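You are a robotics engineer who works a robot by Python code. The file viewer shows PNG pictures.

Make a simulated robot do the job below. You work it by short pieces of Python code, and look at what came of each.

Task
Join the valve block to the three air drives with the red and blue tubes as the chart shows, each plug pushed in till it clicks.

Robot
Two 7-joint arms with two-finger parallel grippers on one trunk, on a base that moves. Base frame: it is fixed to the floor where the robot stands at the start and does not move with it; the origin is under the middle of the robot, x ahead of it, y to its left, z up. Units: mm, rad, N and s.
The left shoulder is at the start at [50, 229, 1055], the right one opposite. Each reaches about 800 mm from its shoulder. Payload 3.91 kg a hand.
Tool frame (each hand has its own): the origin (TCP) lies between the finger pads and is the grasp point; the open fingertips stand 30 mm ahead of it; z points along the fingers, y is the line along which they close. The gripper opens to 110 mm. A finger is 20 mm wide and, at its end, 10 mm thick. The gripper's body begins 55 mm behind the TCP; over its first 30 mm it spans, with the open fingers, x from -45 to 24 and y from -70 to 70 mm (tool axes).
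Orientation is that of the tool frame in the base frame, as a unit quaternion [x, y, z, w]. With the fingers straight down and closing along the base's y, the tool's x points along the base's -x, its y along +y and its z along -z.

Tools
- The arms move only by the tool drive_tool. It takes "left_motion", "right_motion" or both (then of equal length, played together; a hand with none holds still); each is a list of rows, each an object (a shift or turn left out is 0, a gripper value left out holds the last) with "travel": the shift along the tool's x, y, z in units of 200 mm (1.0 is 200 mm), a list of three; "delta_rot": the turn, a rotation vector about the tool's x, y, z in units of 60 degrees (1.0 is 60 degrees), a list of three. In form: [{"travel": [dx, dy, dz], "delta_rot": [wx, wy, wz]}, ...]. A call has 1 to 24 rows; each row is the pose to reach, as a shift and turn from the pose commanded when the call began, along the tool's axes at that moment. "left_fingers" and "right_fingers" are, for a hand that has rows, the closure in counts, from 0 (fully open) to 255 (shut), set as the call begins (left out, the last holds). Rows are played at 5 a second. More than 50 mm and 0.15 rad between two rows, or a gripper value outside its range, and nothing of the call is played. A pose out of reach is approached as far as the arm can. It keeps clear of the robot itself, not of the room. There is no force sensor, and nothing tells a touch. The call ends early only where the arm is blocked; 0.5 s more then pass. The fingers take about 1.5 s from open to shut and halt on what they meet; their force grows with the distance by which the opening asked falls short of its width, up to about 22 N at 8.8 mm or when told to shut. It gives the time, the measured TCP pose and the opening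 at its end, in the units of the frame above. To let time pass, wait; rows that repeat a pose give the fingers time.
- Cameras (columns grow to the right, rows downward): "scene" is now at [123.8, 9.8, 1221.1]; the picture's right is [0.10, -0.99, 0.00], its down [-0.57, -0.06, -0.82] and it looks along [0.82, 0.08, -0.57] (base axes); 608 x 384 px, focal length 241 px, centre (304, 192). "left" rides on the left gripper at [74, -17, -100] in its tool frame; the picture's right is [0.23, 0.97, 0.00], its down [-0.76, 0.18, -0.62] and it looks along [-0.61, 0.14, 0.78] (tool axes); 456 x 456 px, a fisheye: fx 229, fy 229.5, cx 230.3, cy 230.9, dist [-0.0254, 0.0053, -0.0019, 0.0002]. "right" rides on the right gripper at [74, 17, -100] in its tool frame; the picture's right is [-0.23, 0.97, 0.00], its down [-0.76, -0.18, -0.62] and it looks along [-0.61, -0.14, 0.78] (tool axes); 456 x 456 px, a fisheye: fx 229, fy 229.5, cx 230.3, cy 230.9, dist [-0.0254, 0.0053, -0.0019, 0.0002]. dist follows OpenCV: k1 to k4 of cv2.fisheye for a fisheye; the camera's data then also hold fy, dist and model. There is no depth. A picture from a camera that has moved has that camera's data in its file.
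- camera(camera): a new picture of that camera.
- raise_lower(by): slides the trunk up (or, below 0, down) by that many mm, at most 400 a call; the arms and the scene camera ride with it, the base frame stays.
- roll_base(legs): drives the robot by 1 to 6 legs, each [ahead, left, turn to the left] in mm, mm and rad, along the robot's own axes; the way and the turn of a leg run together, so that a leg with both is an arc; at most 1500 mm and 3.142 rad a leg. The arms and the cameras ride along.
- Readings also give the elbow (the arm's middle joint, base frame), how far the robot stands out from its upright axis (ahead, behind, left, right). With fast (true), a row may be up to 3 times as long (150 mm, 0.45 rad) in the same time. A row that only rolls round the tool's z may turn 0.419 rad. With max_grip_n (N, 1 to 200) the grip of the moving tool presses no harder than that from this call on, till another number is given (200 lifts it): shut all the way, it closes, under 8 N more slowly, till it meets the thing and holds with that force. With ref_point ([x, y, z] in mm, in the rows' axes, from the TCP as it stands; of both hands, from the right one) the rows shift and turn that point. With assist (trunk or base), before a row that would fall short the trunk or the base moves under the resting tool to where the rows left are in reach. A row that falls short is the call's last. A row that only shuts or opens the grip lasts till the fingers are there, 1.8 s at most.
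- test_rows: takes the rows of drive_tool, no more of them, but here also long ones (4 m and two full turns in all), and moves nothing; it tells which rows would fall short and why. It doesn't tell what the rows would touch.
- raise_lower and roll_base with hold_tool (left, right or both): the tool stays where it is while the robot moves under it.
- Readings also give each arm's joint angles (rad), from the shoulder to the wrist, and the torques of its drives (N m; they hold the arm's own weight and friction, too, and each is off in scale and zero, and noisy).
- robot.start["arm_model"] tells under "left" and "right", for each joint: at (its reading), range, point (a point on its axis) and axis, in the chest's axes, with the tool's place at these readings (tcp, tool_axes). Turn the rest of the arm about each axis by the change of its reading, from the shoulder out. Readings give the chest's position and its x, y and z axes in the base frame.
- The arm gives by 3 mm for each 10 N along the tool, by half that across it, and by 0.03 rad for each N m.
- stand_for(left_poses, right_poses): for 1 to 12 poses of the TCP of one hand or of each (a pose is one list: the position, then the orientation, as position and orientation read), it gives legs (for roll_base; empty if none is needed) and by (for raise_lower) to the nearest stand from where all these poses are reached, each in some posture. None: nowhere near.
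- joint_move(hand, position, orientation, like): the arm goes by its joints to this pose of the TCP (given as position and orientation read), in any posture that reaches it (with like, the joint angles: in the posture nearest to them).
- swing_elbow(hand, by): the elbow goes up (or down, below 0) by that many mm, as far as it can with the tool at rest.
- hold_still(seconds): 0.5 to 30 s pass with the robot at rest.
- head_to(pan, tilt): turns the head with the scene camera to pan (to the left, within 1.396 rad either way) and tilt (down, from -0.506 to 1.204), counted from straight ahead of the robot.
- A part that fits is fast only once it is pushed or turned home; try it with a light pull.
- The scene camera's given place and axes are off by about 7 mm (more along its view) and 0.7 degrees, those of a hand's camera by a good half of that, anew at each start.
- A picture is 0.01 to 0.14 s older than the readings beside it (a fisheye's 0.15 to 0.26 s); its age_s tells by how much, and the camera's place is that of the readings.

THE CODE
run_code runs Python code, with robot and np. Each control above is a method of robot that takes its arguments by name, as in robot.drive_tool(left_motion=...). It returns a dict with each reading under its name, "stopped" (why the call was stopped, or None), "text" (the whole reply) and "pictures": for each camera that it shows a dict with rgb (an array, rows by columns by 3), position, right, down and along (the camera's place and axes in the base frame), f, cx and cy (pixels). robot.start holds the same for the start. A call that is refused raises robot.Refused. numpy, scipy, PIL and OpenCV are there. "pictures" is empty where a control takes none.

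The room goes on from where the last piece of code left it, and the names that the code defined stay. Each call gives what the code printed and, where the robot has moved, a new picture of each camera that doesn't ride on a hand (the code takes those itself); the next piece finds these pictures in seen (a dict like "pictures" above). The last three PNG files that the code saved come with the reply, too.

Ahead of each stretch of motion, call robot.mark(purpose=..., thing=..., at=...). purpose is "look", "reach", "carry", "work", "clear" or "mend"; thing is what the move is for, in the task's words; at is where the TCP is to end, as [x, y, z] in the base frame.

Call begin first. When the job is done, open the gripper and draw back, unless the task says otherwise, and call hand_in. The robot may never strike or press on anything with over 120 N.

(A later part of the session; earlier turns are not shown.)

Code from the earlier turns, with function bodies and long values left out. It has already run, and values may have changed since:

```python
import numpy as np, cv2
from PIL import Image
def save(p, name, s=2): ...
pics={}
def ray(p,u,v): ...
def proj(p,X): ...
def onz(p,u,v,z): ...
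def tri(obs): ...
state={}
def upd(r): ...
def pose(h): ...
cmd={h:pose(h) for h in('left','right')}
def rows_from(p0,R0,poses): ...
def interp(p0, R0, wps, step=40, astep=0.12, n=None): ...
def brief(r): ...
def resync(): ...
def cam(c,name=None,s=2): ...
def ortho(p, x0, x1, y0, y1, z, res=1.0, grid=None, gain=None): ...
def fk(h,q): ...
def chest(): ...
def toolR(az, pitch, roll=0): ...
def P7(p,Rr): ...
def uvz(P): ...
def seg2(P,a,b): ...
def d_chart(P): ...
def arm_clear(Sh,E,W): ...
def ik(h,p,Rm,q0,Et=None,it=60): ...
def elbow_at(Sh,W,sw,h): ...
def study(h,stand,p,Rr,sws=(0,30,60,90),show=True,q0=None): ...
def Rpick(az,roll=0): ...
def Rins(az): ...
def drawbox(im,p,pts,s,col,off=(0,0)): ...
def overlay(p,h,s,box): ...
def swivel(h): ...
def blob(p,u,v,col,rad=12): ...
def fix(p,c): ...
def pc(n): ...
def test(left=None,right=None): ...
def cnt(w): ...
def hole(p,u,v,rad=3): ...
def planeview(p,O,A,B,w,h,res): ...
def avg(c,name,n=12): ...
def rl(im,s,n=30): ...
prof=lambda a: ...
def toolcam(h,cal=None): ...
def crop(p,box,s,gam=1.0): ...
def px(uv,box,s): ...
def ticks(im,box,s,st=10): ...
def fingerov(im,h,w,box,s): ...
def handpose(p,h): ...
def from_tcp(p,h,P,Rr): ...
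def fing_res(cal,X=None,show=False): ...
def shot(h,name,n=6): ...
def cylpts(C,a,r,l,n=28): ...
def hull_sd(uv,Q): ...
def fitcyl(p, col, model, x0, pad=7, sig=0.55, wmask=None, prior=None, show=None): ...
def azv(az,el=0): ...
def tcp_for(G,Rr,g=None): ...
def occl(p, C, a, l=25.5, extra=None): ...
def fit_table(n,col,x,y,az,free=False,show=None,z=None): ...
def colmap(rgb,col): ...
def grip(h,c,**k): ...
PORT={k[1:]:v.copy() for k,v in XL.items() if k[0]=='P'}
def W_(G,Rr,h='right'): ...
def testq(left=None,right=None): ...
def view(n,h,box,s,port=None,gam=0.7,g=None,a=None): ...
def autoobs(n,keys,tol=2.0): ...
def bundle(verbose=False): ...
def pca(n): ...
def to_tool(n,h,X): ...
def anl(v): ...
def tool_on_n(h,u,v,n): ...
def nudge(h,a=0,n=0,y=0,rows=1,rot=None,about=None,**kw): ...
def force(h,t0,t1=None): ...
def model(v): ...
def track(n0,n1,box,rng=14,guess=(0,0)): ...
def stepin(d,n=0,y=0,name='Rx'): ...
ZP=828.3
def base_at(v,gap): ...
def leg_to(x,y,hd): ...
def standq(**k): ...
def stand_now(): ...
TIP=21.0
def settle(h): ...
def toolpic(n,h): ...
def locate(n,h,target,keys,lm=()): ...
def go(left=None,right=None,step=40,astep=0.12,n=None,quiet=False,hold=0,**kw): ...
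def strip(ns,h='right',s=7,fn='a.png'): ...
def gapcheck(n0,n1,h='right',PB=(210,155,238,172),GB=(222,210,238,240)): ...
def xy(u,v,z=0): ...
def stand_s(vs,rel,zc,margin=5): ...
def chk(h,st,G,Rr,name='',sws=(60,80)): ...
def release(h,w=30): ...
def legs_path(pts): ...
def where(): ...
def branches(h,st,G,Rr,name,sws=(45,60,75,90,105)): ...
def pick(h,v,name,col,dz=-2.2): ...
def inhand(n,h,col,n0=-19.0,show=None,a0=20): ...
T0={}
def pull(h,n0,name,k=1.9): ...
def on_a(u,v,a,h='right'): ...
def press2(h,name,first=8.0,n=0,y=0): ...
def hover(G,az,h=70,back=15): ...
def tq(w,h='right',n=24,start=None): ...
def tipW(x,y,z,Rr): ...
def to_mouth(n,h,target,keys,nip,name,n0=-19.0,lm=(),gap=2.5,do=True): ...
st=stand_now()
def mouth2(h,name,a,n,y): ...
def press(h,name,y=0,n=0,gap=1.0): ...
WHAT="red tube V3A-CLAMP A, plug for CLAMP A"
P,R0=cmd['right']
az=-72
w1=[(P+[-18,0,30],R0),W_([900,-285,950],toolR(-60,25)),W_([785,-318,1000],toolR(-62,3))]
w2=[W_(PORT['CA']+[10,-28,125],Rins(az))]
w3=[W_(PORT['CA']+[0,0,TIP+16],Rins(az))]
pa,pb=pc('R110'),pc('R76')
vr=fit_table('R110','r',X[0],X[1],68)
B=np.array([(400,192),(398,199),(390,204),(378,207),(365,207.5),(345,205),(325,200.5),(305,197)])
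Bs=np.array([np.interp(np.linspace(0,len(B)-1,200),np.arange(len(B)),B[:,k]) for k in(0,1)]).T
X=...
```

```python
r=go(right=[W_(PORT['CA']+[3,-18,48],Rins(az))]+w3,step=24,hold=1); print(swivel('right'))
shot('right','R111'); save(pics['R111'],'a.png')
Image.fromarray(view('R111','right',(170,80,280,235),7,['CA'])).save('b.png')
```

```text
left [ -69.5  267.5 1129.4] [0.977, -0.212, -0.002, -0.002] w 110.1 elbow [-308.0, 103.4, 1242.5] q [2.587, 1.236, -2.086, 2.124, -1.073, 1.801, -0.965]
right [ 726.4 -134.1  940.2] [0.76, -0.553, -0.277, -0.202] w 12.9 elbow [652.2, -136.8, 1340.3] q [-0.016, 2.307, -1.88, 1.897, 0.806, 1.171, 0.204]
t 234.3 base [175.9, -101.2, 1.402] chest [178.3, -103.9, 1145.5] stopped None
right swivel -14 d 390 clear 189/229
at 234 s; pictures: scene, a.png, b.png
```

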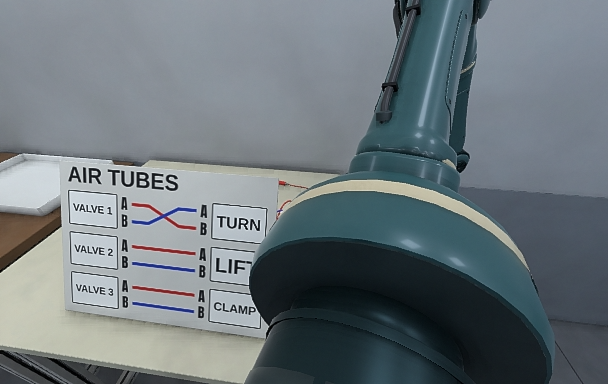

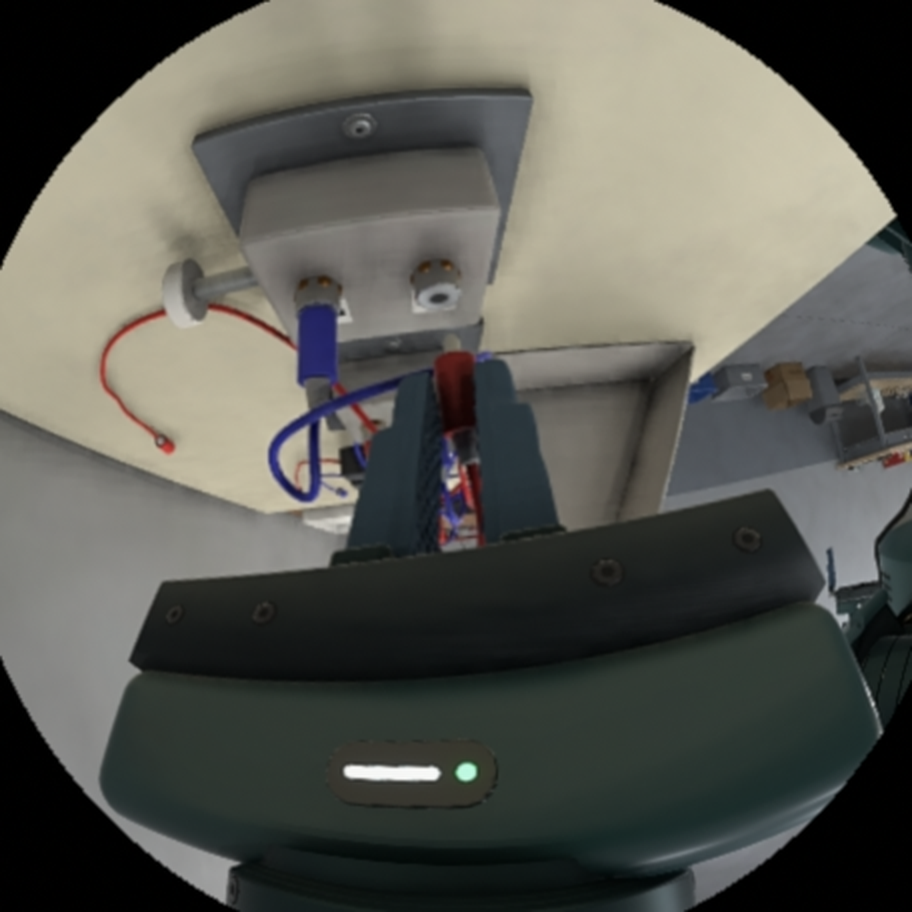

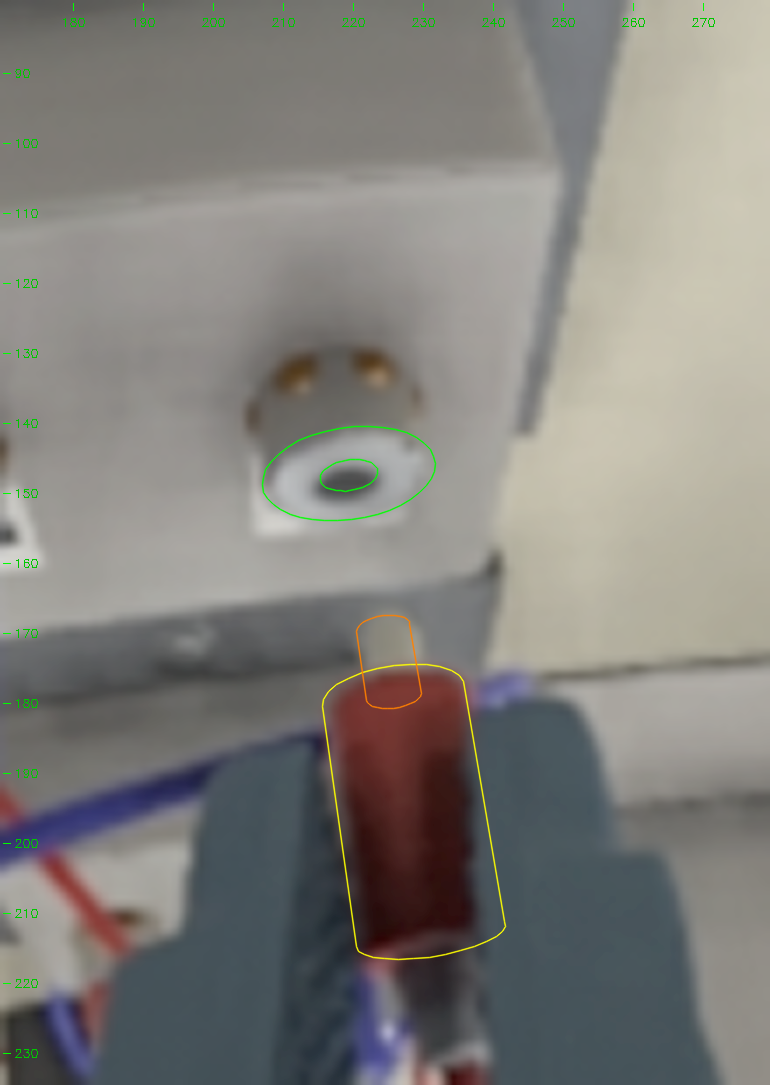

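```python
res=to_mouth('R111','right','CA',['CA'],(225.5,171.0),'R112',n0=-19.5)
```

```text
tip [ 43.5 -19.5   0.5]
CA [219.4 147.4] [-0.3  1.2] | 
 adj [ 0.2 -0.7 -0.2  0.9  0.2  0.1] res [ 0.  -0.1] port in tool [ 62.1 -22.1  -1.9]
offset [18.6 -2.6 -2.4]
right asked a,n,y [np.float64(16.1), np.float64(-2.6), np.float64(-2.4)] moved [17.3 -4.1 -3.8] lag [-1.2  1.5  1.4] w 12.9 tq [-1.0, 10.41, -0.37, -1.8, 0.12, 0.48, -0.04]
left by readings (a,n,y) [1.3 1.5 1.5]
hole predicted [226.5 165.4] seen [224.9 163.6]
at 235 s; pictures: scene, a.png
```

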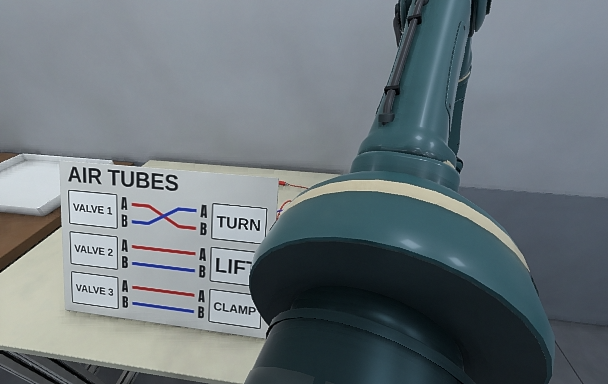

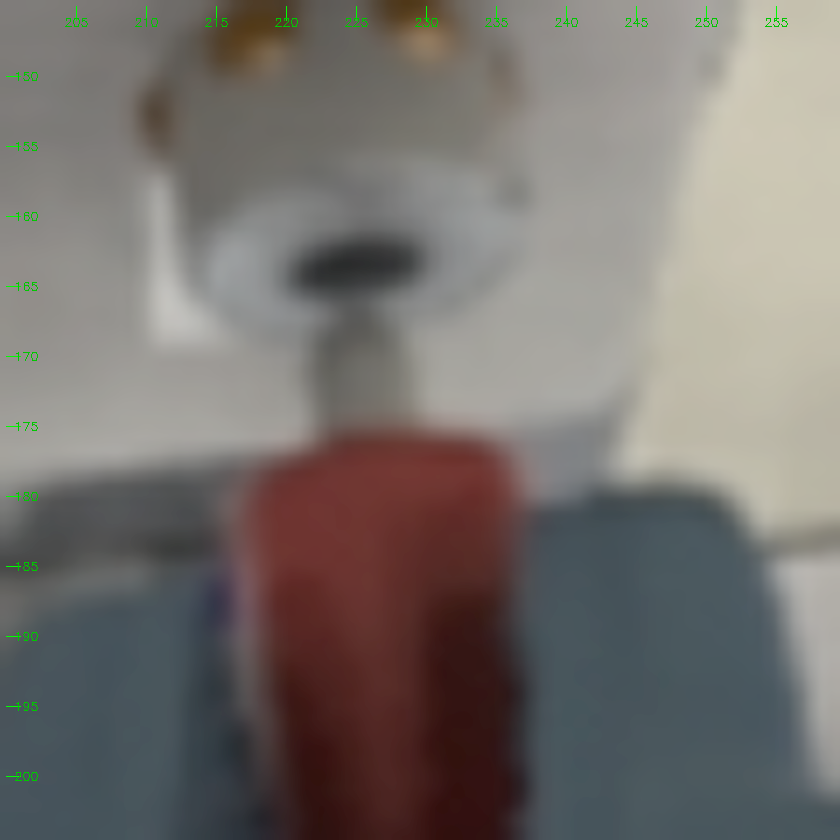

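```python
press('right','R113',y=0.2,n=1.9,gap=2.0)
```

```text
F [ 8.  -1.4 -3.8] in 6.0 lag [0.8 1.2 0.5]
right asked a,n,y [8.0, 0, 0] moved [3.4 0.4 0.5] lag [ 5.4  0.9 -0. ] w 12.9 tq [-0.64, 6.77, 0.51, -2.21, 0.56, -1.48, -0.09]
  F [14.3 -1.2 -4. ] in 9.4
at 237 s; pictures: scene, a.png
```

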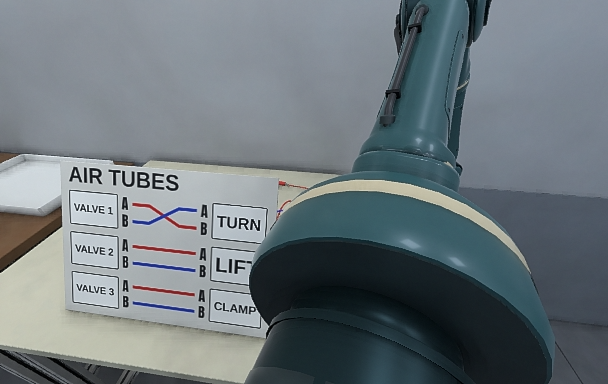

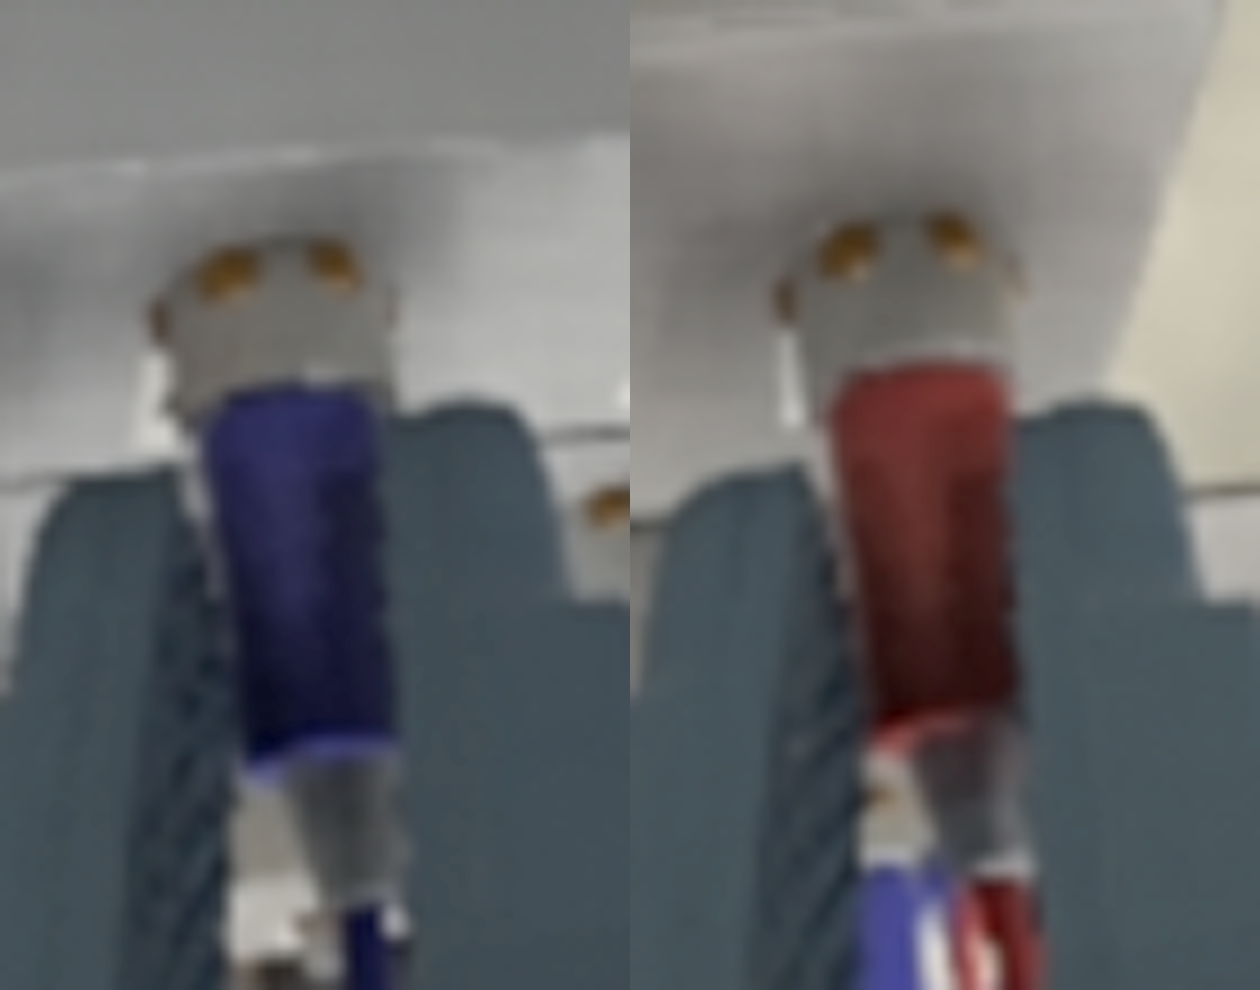

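```python
pull('right','R113','R114',k=2.3)
p=pc('R111'); X=onz(p,82,222,ZP); vr=fit_table('R111','r',X[0],X[1],75); print('r3L',vr)
P,R0=pose('right'); wb=(P+R0.apply([0,0,-40])+[0,0,15],R0)
G=np.array([vr[0],vr[1],ZP]); az=72
wps=[wb,(np.array([780,-170,1030.]),toolR(-60,-25)),(np.array([900,-40,1020.]),toolR(0,5)),hover(G,az,65,15)]
fin=(tcp_for(G+[0,0,-2.2],Rpick(az)),Rpick(az))
print(tq(wps+[fin]))
q=state['right_joint angles']
for w_ in wps+[fin]: o=study('right',st,*w_,sws=(-10,20,50,80),q0=q); q=o[1][1]
```

```text
right asked a,n,y [np.float64(-7.9), 0, 0] moved [-0.4 -0.5 -0.2] lag [-2.1  1.3  0.1] w 12.9 tq [-0.21, 12.05, 0.76, -2.46, 0.97, 0.7, -0.05]
  F [-1.8 -1.3 -3.7]
right asked a,n,y [-1.0, 0, 0] moved [ 0.2  0.1 -0.8] lag [-3.3  1.3  1. ] w 12.9 tq [0.1, 12.57, 0.57, -2.6, 0.95, 1.16, -0.07]
  F [-4.6 -1.3 -3.3]
r3L [972.1 164.5  80.2]
every row is in reach
d=407
    sw-10 clr 197/249 q [0.1, 2.3, -2.0, 1.8, 0.7, 1.2, 0.3]
    sw20 clr 205/249 q [0.6, 2.5, -2.0, 1.8, 0.2, 1.0, 0.7]
    sw50 clr 205/249 q [1.1, 2.6, -1.9, 1.8, -0.4, 1.1, 1.2] ERR 28/22
    sw80 clr 205/249 q [1.5, 2.6, -1.7, 1.8, -0.8, 1.3, 1.6] ERR 68/51
d=435
    sw-10 clr 201/279 q [-0.0, 2.5, -1.8, 1.7, 0.5, 1.2, 0.4]
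    sw20 clr 205/279 q [0.4, 2.6, -1.7, 1.7, -0.0, 1.2, 0.8] ERR 6/4
    sw50 clr 205/279 q [0.9, 2.6, -1.6, 1.7, -0.5, 1.3, 1.2] ERR 20/14
    sw80 clr 205/279 q [1.3, 2.6, -1.5, 1.7, -0.9, 1.5, 1.5] ERR 13/10
d=476
    sw-10 clr 178/279 q [-0.4, 2.5, -1.3, 1.5, 0.2, 0.9, -0.0]
    sw20 clr 194/279 q [0.0, 2.4, -1.1, 1.5, -0.5, 0.9, 0.4]
    sw50 clr 199/279 q [0.5, 2.2, -1.1, 1.5, -1.0, 1.2, 0.7]
    sw80 clr 195/279 q [1.1, 2.1, -1.2, 1.5, -1.4, 1.5, 0.9]
d=522
    sw-10 clr 107/179 q [-0.8, 2.1, -0.8, 1.2, 1.5, 0.9, -2.2]
    sw20 clr 138/179 q [-0.3, 1.9, -0.8, 1.2, 0.9, 0.6, -2.0]
    sw50 clr 156/179 q [0.6, 1.8, -1.3, 1.2, 0.0, 0.4, -1.5]
    sw80 clr 163/179 q [1.9, 1.8, -2.1, 1.2, -0.9, 0.6, -0.9]
d=547
    sw-10 clr 70/112 q [-1.2, 2.1, -0.5, 1.1, 1.5, 0.8, -2.2] ERR 14/5
    sw20 clr 107/112 q [-0.9, 1.8, -0.3, 1.1, 1.0, 0.6, -2.1]
    sw50 clr 131/112 q [1.1, 1.6, -1.8, 1.1, 0.1, 0.4, -1.6]
    sw80 clr 143/112 q [2.4, 1.8, -2.6, 1.1, -0.8, 0.5, -1.1] ERR 79/7
at 238 s; pictures: scene, a.png
```

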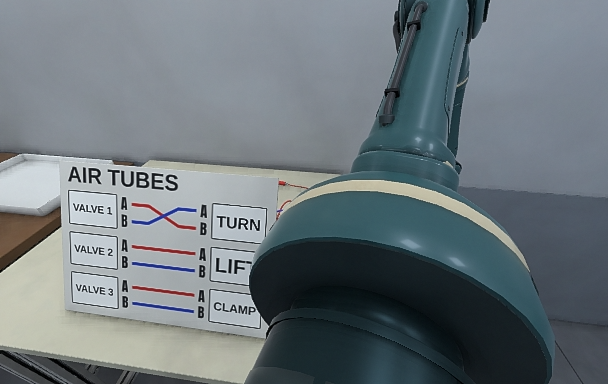

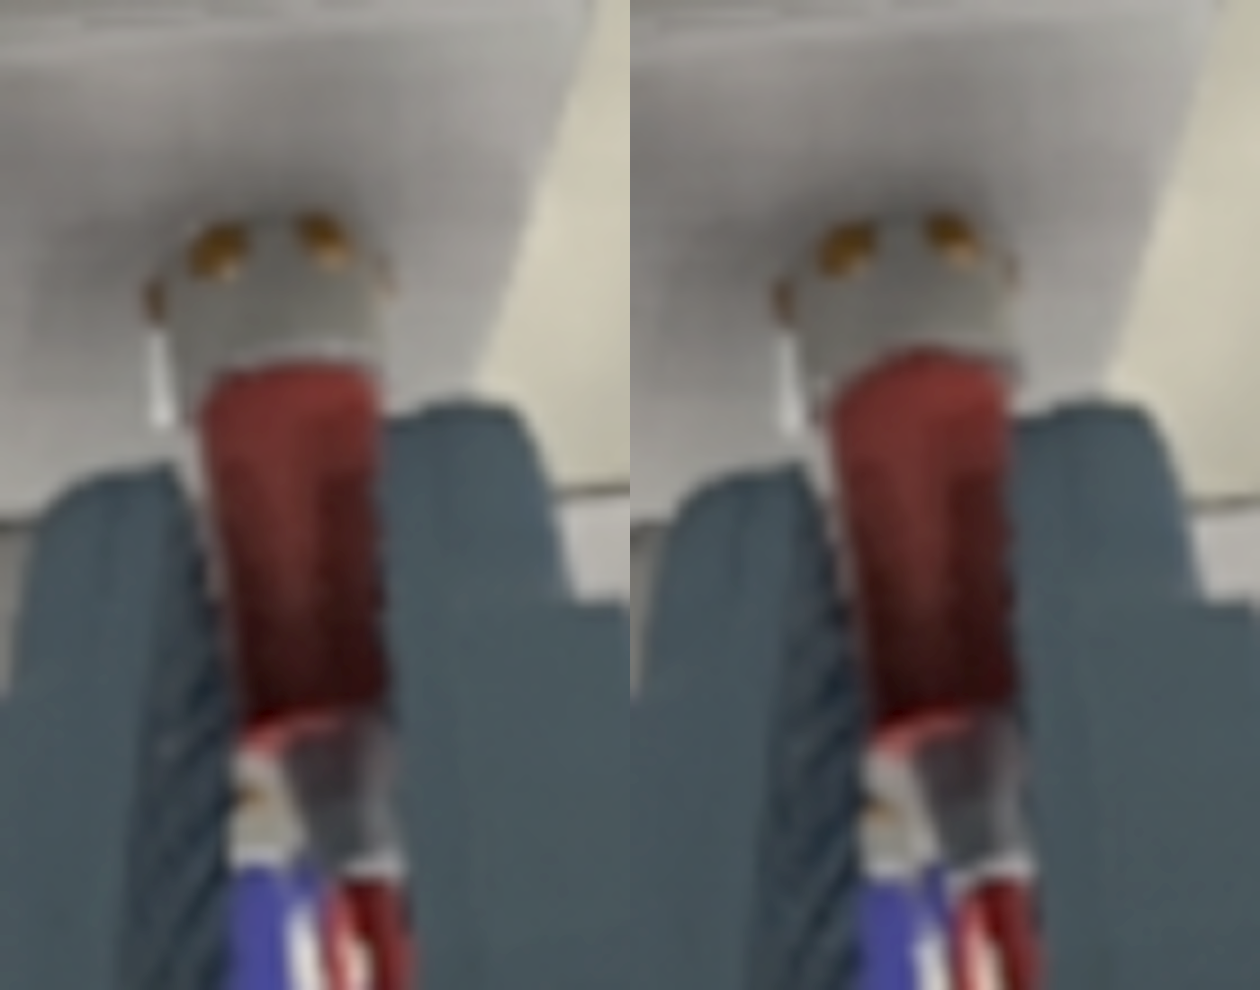

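```python
az=76; Rr=Rpick(az); fin=(tcp_for(G+[0,0,-2.2],Rr),Rr); wps[-1]=hover(G,az,65,15)
for phi in (-65,-78):
    c1=[(fin[0]+[-8,-8,35],Rr),W_([920,130,960],toolR(45,30)),W_([800,150,1030],toolR(-20,-10)),W_(PORT['3A']+[15,-15,125],Rins(phi)),W_(PORT['3A']+[0,0,TIP-20],Rins(phi))]
    print(phi,tq(wps+[fin]+c1))
    study('right',st,*c1[-1],sws=(0,20,40,60,80,100),q0=[0.3,2.0,-1.0,2.0,0,0.7,1.5])
```

```text
-65 every row is in reach
d=391
    sw0 clr 61/190 q [-0.6, 2.4, -0.7, 1.9, 1.2, 0.8, 0.5]
    sw20 clr 69/190 q [-0.4, 2.2, -0.7, 1.9, 0.8, 0.5, 0.8]
    sw40 clr 75/190 q [-0.0, 2.0, -0.8, 1.9, 0.0, 0.4, 1.4]
    sw60 clr 76/190 q [0.6, 1.9, -1.2, 1.9, -0.7, 0.5, 2.0]
    sw80 clr 74/190 q [1.7, 1.9, -2.0, 1.9, -1.2, 0.7, 2.3]
    sw100 clr 70/187 q [2.3, 2.0, -2.4, 1.9, -1.4, 1.0, 2.4]
-78 every row is in reach
d=361
    sw0 clr 39/190 q [-0.6, 2.5, -0.7, 2.0, 1.5, 0.7, 0.4]
    sw20 clr 47/190 q [-0.4, 2.3, -0.7, 2.0, 1.2, 0.4, 0.5]
    sw40 clr 49/190 q [0.0, 2.0, -0.8, 2.0, 0.2, 0.2, 1.4]
    sw60 clr 50/190 q [0.7, 1.9, -1.2, 2.0, -1.1, 0.3, 2.6]
    sw80 clr 49/190 q [1.6, 1.9, -2.0, 2.0, -1.5, 0.6, 2.7]
    sw100 clr 46/185 q [2.2, 2.1, -2.3, 2.0, -1.7, 0.9, 2.7]
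at 238 s; pictures: scene
```

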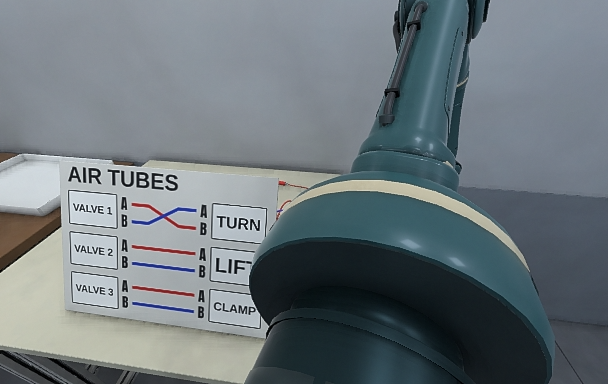

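```python
robot.mark(purpose="clear",thing=WHAT,at=wb[0].tolist())
wb=release('right',26); wps[0]=wb
WHAT="red tube V3A-CLAMP A, plug for valve 3 A"
robot.mark(purpose="reach",thing=WHAT,at=fin[0].tolist())
r=go(right=wps,astep=0.13,hold=1,right_fingers=cnt(30))
print(swivel('right'))
shot('right','R115'); save(pics['R115'],'a.png'); v=fit_table('R115','r',vr[0],vr[1],vr[2]); print(v)
```

```text
right asked a,n,y [3.0, 0, 0] moved [ 1.7 -0.4 -0.4] lag [-2.   1.7  1.4] w 25.7 tq [-0.08, 10.34, -0.53, -1.43, 0.12, 0.52, -0.08]
left [ -68.6  267.6 1127.9] [0.977, -0.212, -0.002, -0.002] w 110.1 elbow [-309.0, 101.6, 1242.5] q [2.588, 1.234, -2.086, 2.122, -1.072, 1.803, -0.965]
right [963.2 129.9 914.2] [0.716, 0.556, 0.334, -0.259] w 29.9 elbow [713.3, -157.3, 1188.1] q [0.469, 1.778, -1.216, 1.166, 0.099, 0.538, -1.531]
t 245.0 base [175.9, -101.2, 1.402] chest [179.3, -102.6, 1146.2] stopped None
right swivel 48 d 531 clear 151/179
[968.2 159.9  84. ]
at 245 s; pictures: scene, a.png
```

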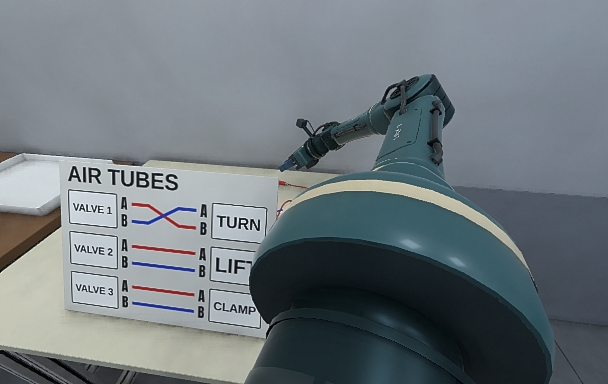

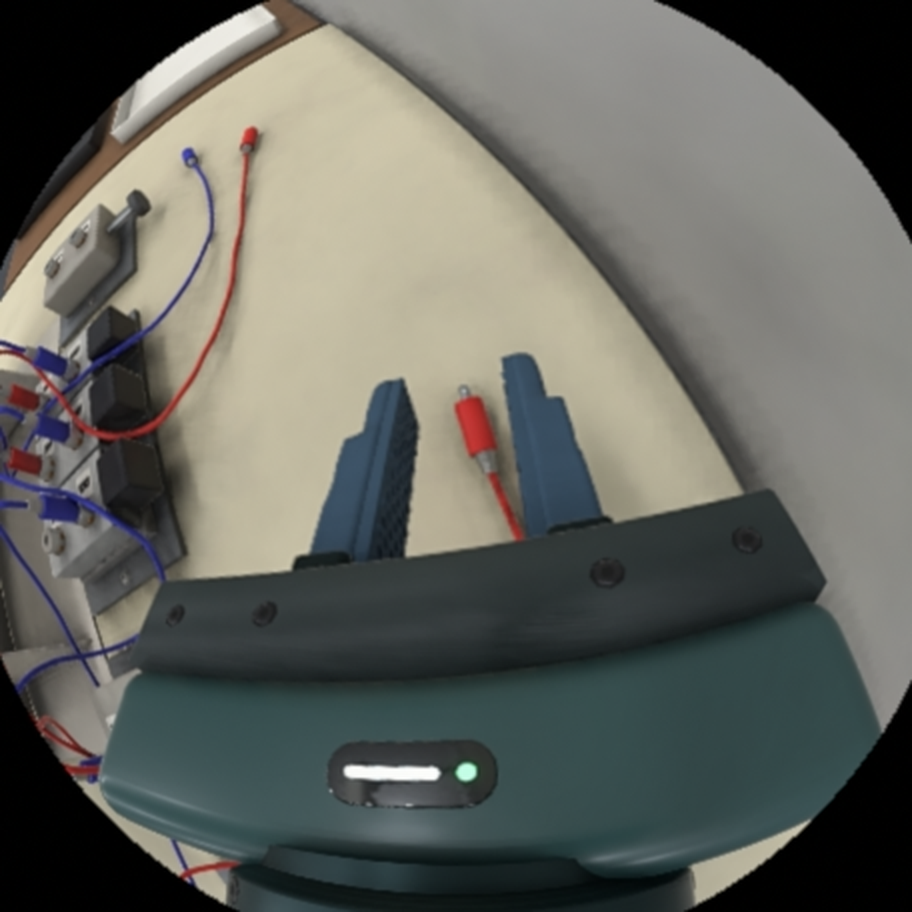

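```python
def pick(h,v,name,col,dz=-2.2):
    resync(); G=np.array([v[0],v[1],ZP+dz]); Rr=Rpick(v[2]); tgt=tcp_for(G,Rr)
    r=go(**{h:[(tgt+[0,0,12],Rr),(tgt,Rr)]},step=22,quiet=True); lag=tgt-pose(h)[0]; print('lag',lag,swivel(h),r[h+'_joint angles'])
    if r['stopped']: return
    if lag[2]<-1.3:
        r=go(**{h:[(tgt+[0,0,0.8*lag[2]],Rr)]},n=1,quiet=True,**{h+'_fingers':255}); print('lag',tgt-pose(h)[0])
    r=grip(h,255); shot(h,name)
    tip=inhand(name,h,col); strip(['R6',name],h,s=9); return tip
tip=pick('right',[v[0],v[1],82],'R116','r')
```

```text
lag [ 1.8  0.8 -0.2] right swivel 48 d 566 clear 122/111 [0.476, 1.555, -1.257, 0.897, 0.134, 0.693, -1.703]
right width 13.3 [964.7, 137.3, 846.8] None
in hand a,y [22.5 -0.1] tip [ 43.5 -19.   -0.1]
at 247 s; pictures: scene, a.png
```

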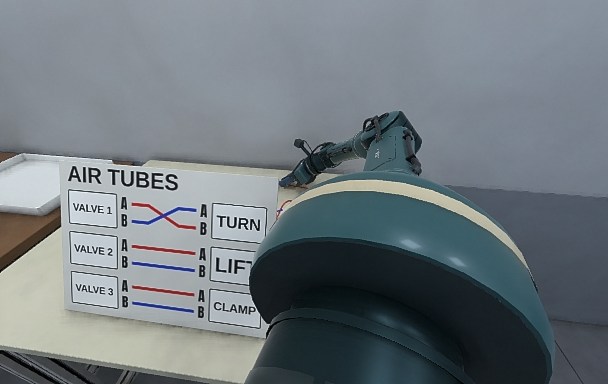

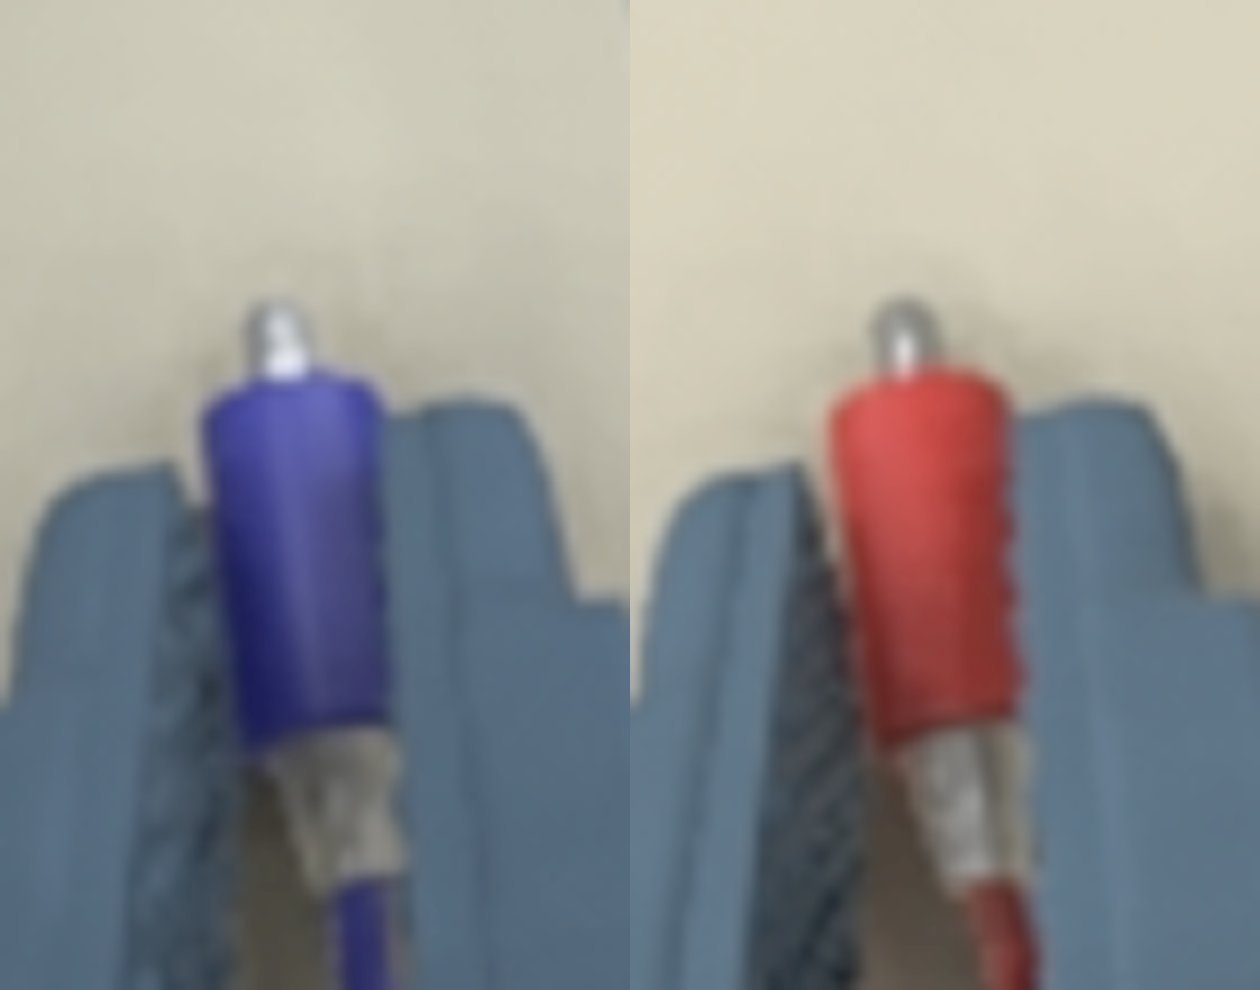

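```python
resync(); P,R0=cmd['right']; az=-58
w1=[(P+[-8,-8,35],R0),W_([920,130,960],toolR(48,30)),W_([800,150,1035],toolR(-15,-10))]
w2=[W_(PORT['3A']+[14,-14,130],Rins(az))]
w3=[W_(PORT['3A']+[0,0,TIP+16],Rins(az))]
t=tq(w1+w2+w3+[W_(PORT['3A']+[0,0,TIP-20],Rins(az))]); print(t)
if t.startswith('every'):
    robot.mark(purpose="carry",thing=WHAT,at=w3[-1][0].tolist())
    r=go(right=w1+w2,step=36,hold=1); print(swivel('right'))
    shot('right','R117'); save(pics['R117'],'a.png')
```

```text
every row is in reach
left [ -68.6  267.6 1127.9] [0.977, -0.212, -0.002, -0.002] w 110.1 elbow [-309.5, 103.5, 1242.4] q [2.587, 1.236, -2.086, 2.124, -1.073, 1.801, -0.965]
right [ 718.9  172.3 1029.5] [0.822, -0.458, -0.298, -0.164] w 13.3 elbow [646.9, -136.0, 1346.9] q [0.091, 2.313, -0.777, 1.822, 0.087, 0.794, 1.44]
t 253.0 base [175.9, -101.2, 1.402] chest [179.3, -102.6, 1147.1] stopped None
right swivel 36 d 405 clear 138/277
at 253 s; pictures: scene, a.png
```

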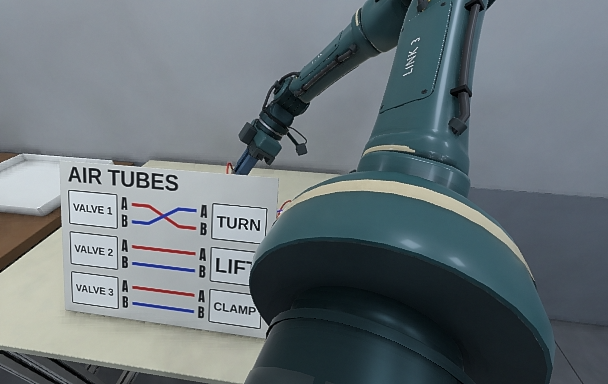

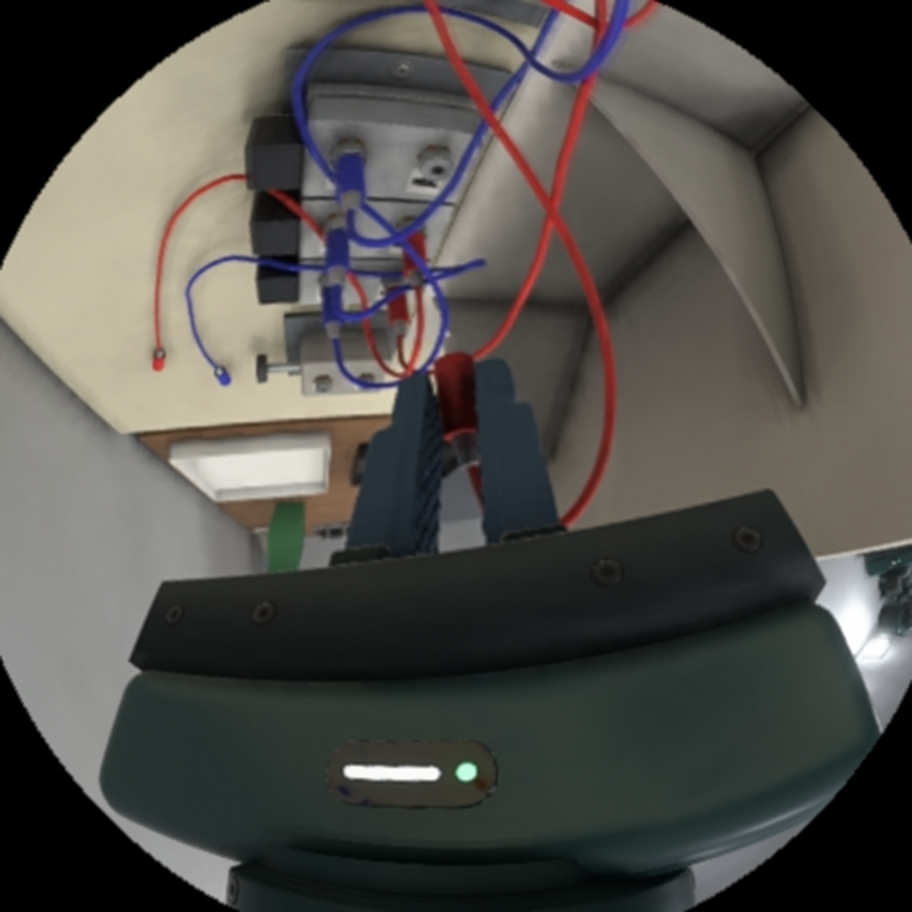

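```python
pa,pb=pc('R117'),pc('R85')
B=np.array([(165,64),(166,73),(172,78),(185,76),(200,67),(215,53),(229,33),(237,14),(241,1)])
Bs=np.array([np.interp(np.linspace(0,len(B)-1,300),np.arange(len(B)),B[:,k]) for k in(0,1)]).T
for a in [(176,112),(186,121),(198,119),(210,111),(222,97),(235,76),(248,52)]:
    o,d=ray(pa,*a); ts=np.linspace(100,300,500); X=o+ts[:,None]*d; uv=proj(pb,X)
    dd=np.linalg.norm(uv[:,None]-Bs[None],axis=2).min(1); i=dd.argmin(); print(a,X[i].round(0),dd[i].round(1))
pb=pc('R86'); B=np.array([(133,165),(133,188),(143,202),(165,197),(190,174),(215,137),(235,95),(250,45),(265,5)])
Bs=np.array([np.interp(np.linspace(0,len(B)-1,300),np.arange(len(B)),B[:,k]) for k in(0,1)]).T
for a in [(176,112),(186,121),(198,119),(210,111),(222,97),(235,76),(248,52)]:
    o,d=ray(pa,*a); ts=np.linspace(100,300,500); X=o+ts[:,None]*d; uv=proj(pb,X)
    dd=np.linalg.norm(uv[:,None]-Bs[None],axis=2).min(1); i=dd.argmin(); print(a,X[i].round(0),dd[i].round(1))
```

```text
(176, 112) [737. 202. 924.] 0.1
(186, 121) [729. 202. 934.] 0.0
(198, 119) [720. 199. 933.] 0.1
(210, 111) [710. 196. 925.] 0.1
(222, 97) [699. 190. 910.] 0.0
(235, 76) [688. 179. 890.] 0.2
(248, 52) [672. 167. 854.] 11.9
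(176, 112) [738. 200. 926.] 0.2
(186, 121) [728. 205. 931.] 0.2
(198, 119) [713. 218. 915.] 1.6
(210, 111) [712. 192. 929.] 3.8
(222, 97) [702. 186. 916.] 0.2
(235, 76) [690. 176. 894.] 0.5
(248, 52) [679. 161. 867.] 0.2
at 253 s; pictures: none, as the robot has not moved
```

```python
r=go(right=[W_(PORT['3A']+[-2,10,90],Rins(az)),W_(PORT['3A']+[-4,10,46],Rins(az))]+w3,step=24,hold=1); print(swivel('right'))
shot('right','R118'); save(pics['R118'],'a.png')
Image.fromarray(view('R118','right',(170,80,280,235),7,['3A'])).save('b.png')
```

```text
left [ -68.7  267.6 1127.8] [0.977, -0.212, -0.001, -0.001] w 110.1 elbow [-309.5, 103.5, 1242.4] q [2.587, 1.236, -2.087, 2.124, -1.073, 1.801, -0.965]
right [705.4 186.7 935.1] [0.823, -0.455, -0.298, -0.162] w 13.3 elbow [686.7, -116.3, 1287.9] q [-0.063, 2.098, -0.712, 1.829, 0.035, 0.579, 1.363]
t 254.6 base [175.9, -101.1, 1.402] chest [179.2, -102.5, 1147.1] stopped None
right swivel 39 d 404 clear 91/224
at 255 s; pictures: scene, a.png, b.png
```

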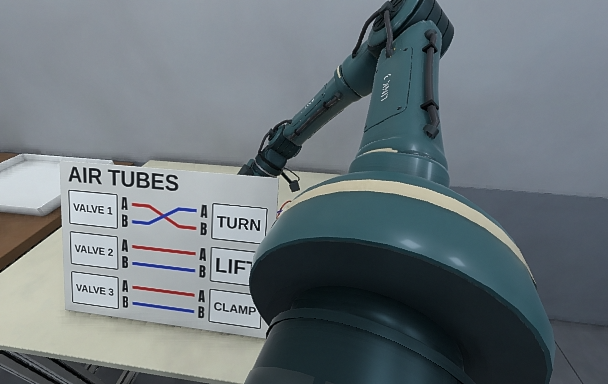

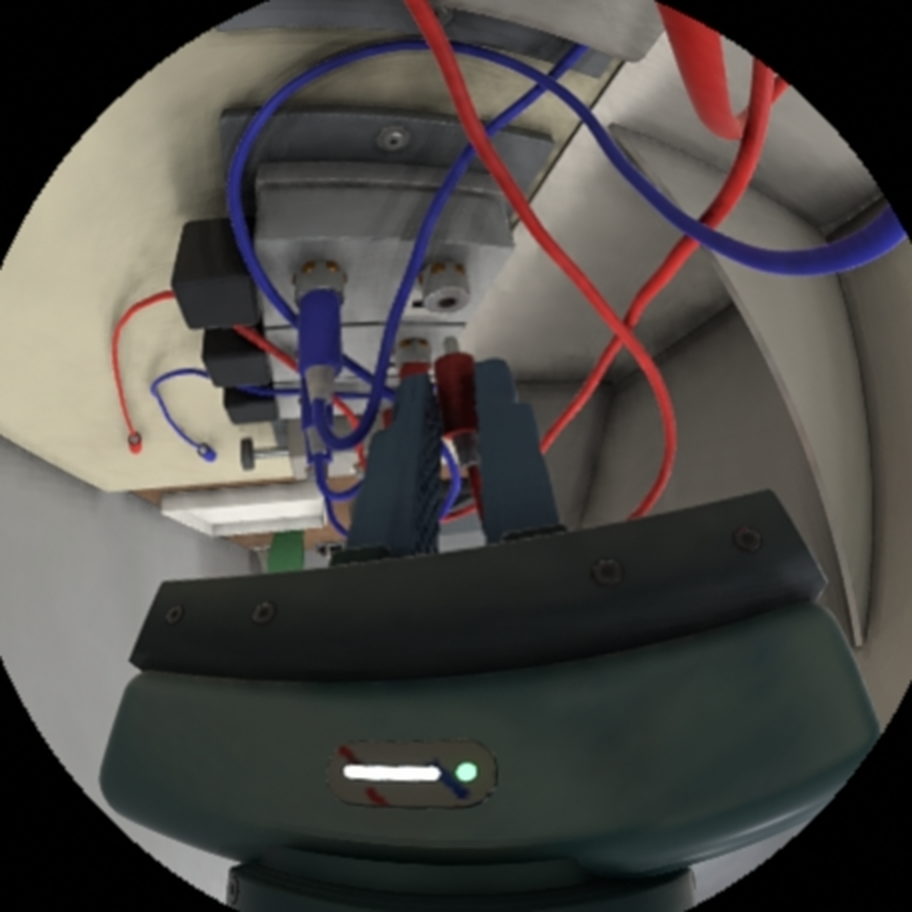

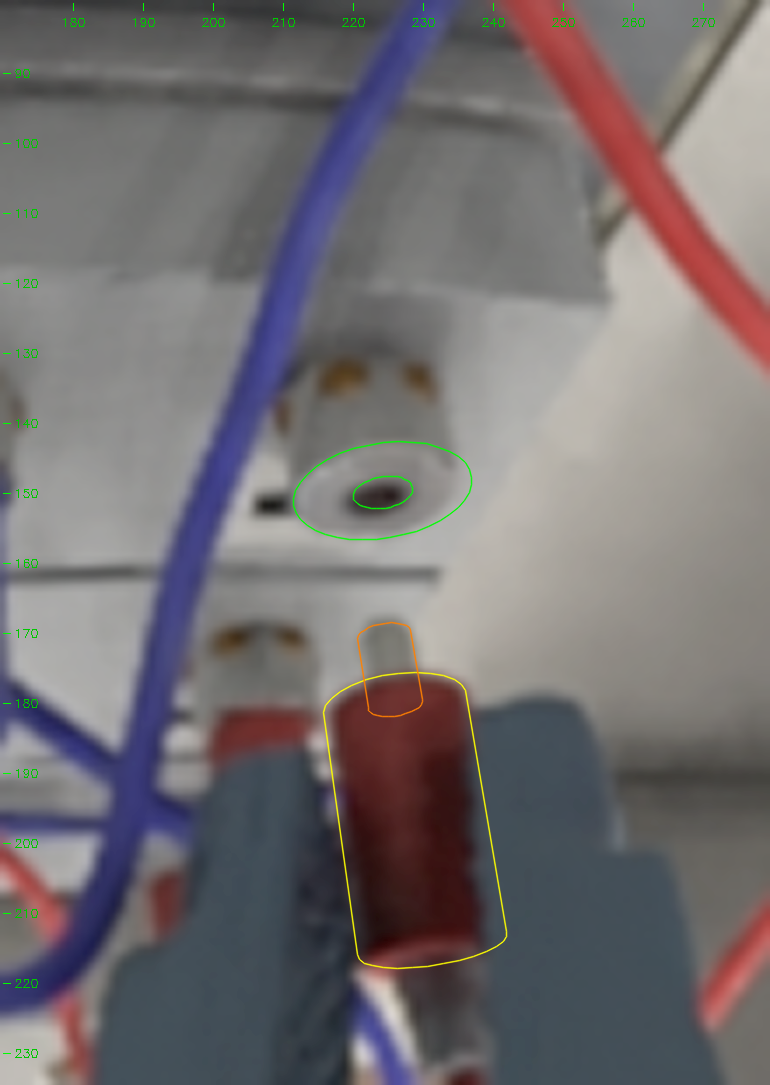

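```python
res=to_mouth('R118','right','3A',['3A'],(225.2,171.6),'R119')
```

```text
tip [ 42.9 -19.    0.3]
3A [224.2 149.9] [-0.7  0.9] | 
 adj [ 0.4 -0.5 -0.2  0.6  0.4  0.2] res [ 0. -0.] port in tool [ 57.1 -18.4   1.5]
offset [14.3  0.6  1.2]
right asked a,n,y [np.float64(11.8), np.float64(0.6), np.float64(1.2)] moved [12.2  1.7  0.5] lag [-0.4 -1.1  0.7] w 13.3 tq [5.58, 9.93, 4.63, -1.8, 0.25, -0.04, -0.09]
left by readings (a,n,y) [ 2.  -1.2  0.7]
hole predicted [225.8 166.9] seen [223.6 160.9]
at 255 s; pictures: scene, a.png
```

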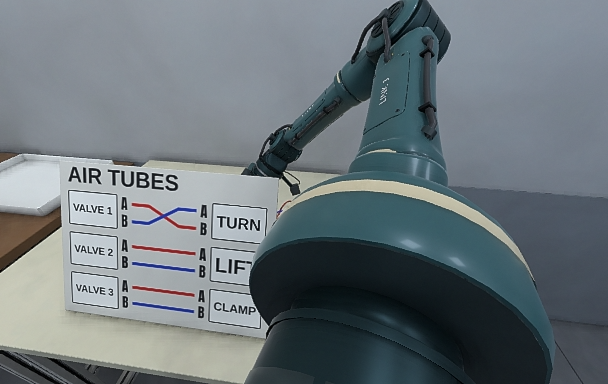

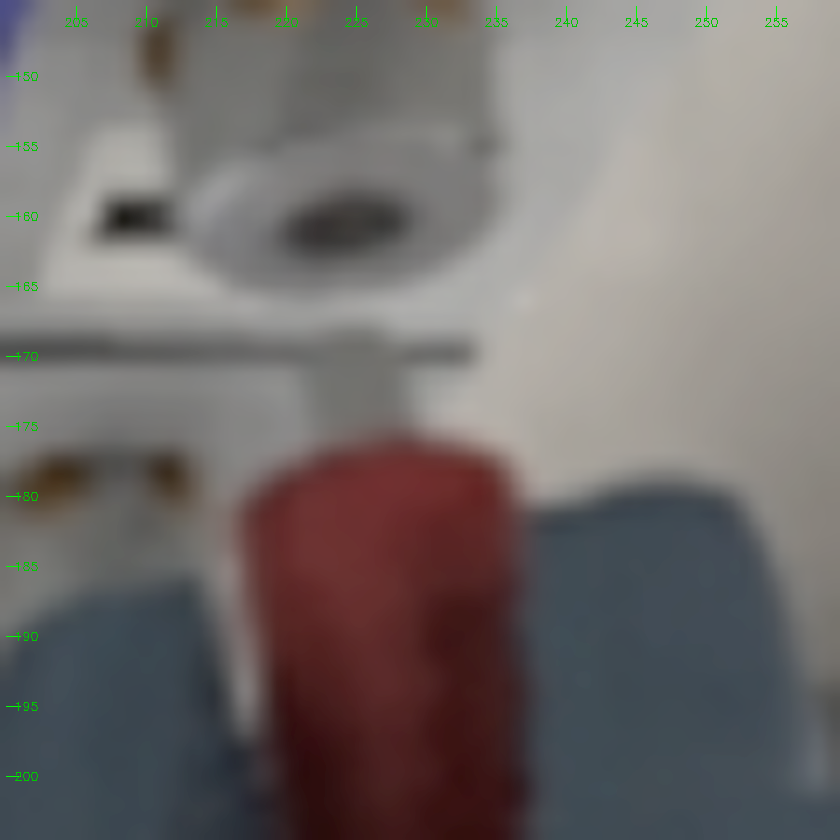

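```python
r=robot.camera(camera='right'); print(r['text'][:900]); print({k:v_ for k,v_ in r['pictures']['right'].items() if k!='rgb'})
upd(r); shot('right','R120'); print(pose('right')[0], hole(pics['R120'],224,163,rad=5))
im=crop(pics['R120'],(200,145,260,205),14,0.7); ticks(im,(200,145,260,205),14,5); Image.fromarray(im).save('a.png')
```

```text
taken
{'position': array([755. ,  73.4, 953.9]), 'right': array([-0.9, -0.4,  0.2]), 'down': array([0.1, 0.3, 1. ]), 'along': array([-0.4,  0.9, -0.2]), 'f': 229.0, 'cx': 230.3, 'cy': 230.9, 'fy': 229.5, 'dist': array([-0.,  0., -0.,  0.]), 'model': 'fisheye', 'age_s': 0.191}
[705.9 184.9 922.9] (np.float64(224.13932742577663), np.float64(160.7261006393211))
at 255 s; pictures: a.png
```

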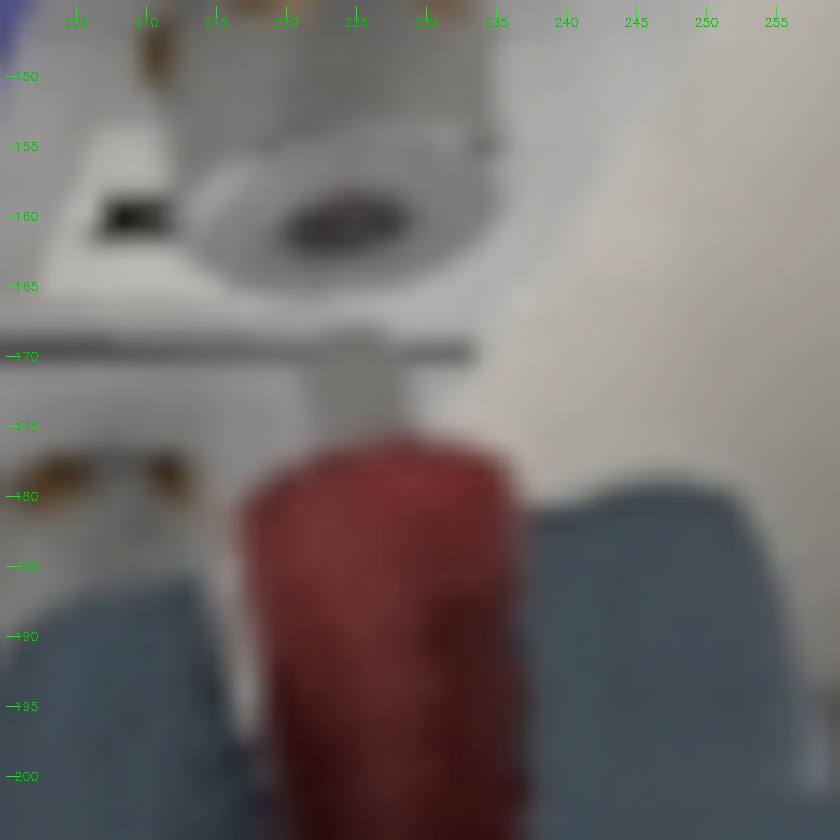

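```python
r=upd(robot.hold_still(seconds=0.5)); T0['right']=r['right_joint torques']
shot('right','R120'); print(pose('right')[0], cmd['right'][0], hole(pics['R120'],224,163,rad=5))
to_mouth('R120','right','3A',['3A'],(225.2,171.6),'R120',do=False)
im=crop(pics['R120'],(200,145,260,205),14,0.7); ticks(im,(200,145,260,205),14,5); Image.fromarray(im).save('a.png')
```

```text
[705.8 185.  923.2] [704.7 185.5 923.3] (np.float64(224.88987389944742), np.float64(165.0372650658345))
tip [ 42.9 -19.    0.3]
3A [226.3 165.6] [-1.4 -0.5] | 
 adj [ 0.8  0.3  0.1 -0.4  0.8  0.2] res [0.1 0. ] port in tool [ 46.1 -19.5   0.8]
offset [ 3.3 -0.5  0.5]
at 256 s; pictures: scene, a.png
```

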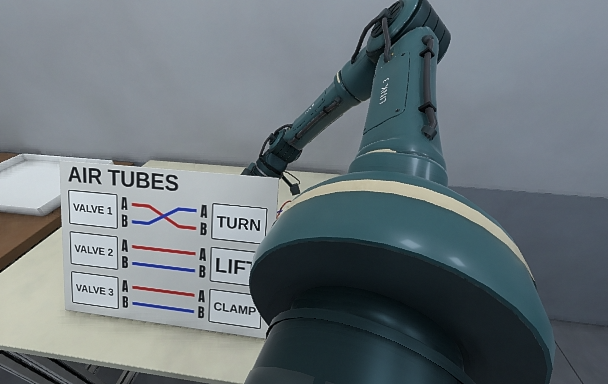

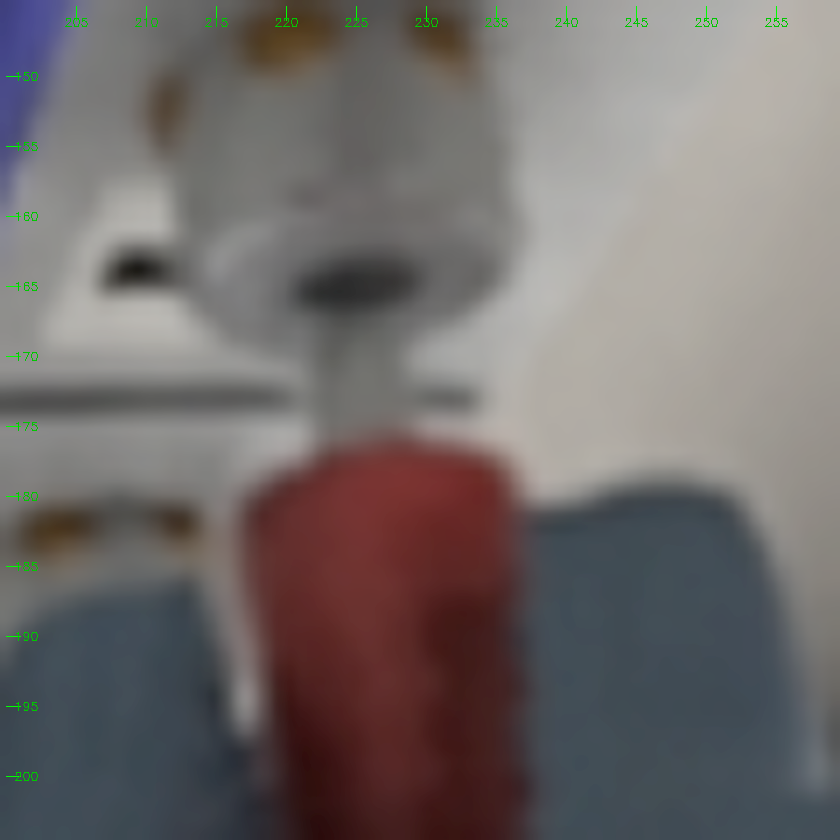

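```python
press('right','R121',y=0.2,n=0.0,gap=2.9)
```

```text
F [ 6.9 -2.3 -0.6] in 5.5 lag [ 3.3 -0.8 -0.1]
right asked a,n,y [8.0, 0, 0] moved [ 5.9  0.3 -0.9] lag [ 5.4 -1.   0.7] w 13.3 tq [3.47, 7.22, 2.26, -0.67, -0.1, -0.24, -0.12]
  F [ 9.9 -3.2 -0.8] in 11.4
right asked a,n,y [3.6, 0, 0] moved [0.2 0.2 0. ] lag [ 8.8 -1.3  0.7] w 13.3 tq [1.6, 5.65, 0.93, -0.27, -0.44, -0.53, -0.13]
  F [16.4 -4.5 -1.4] in 11.6
at 258 s; pictures: scene, a.png
```

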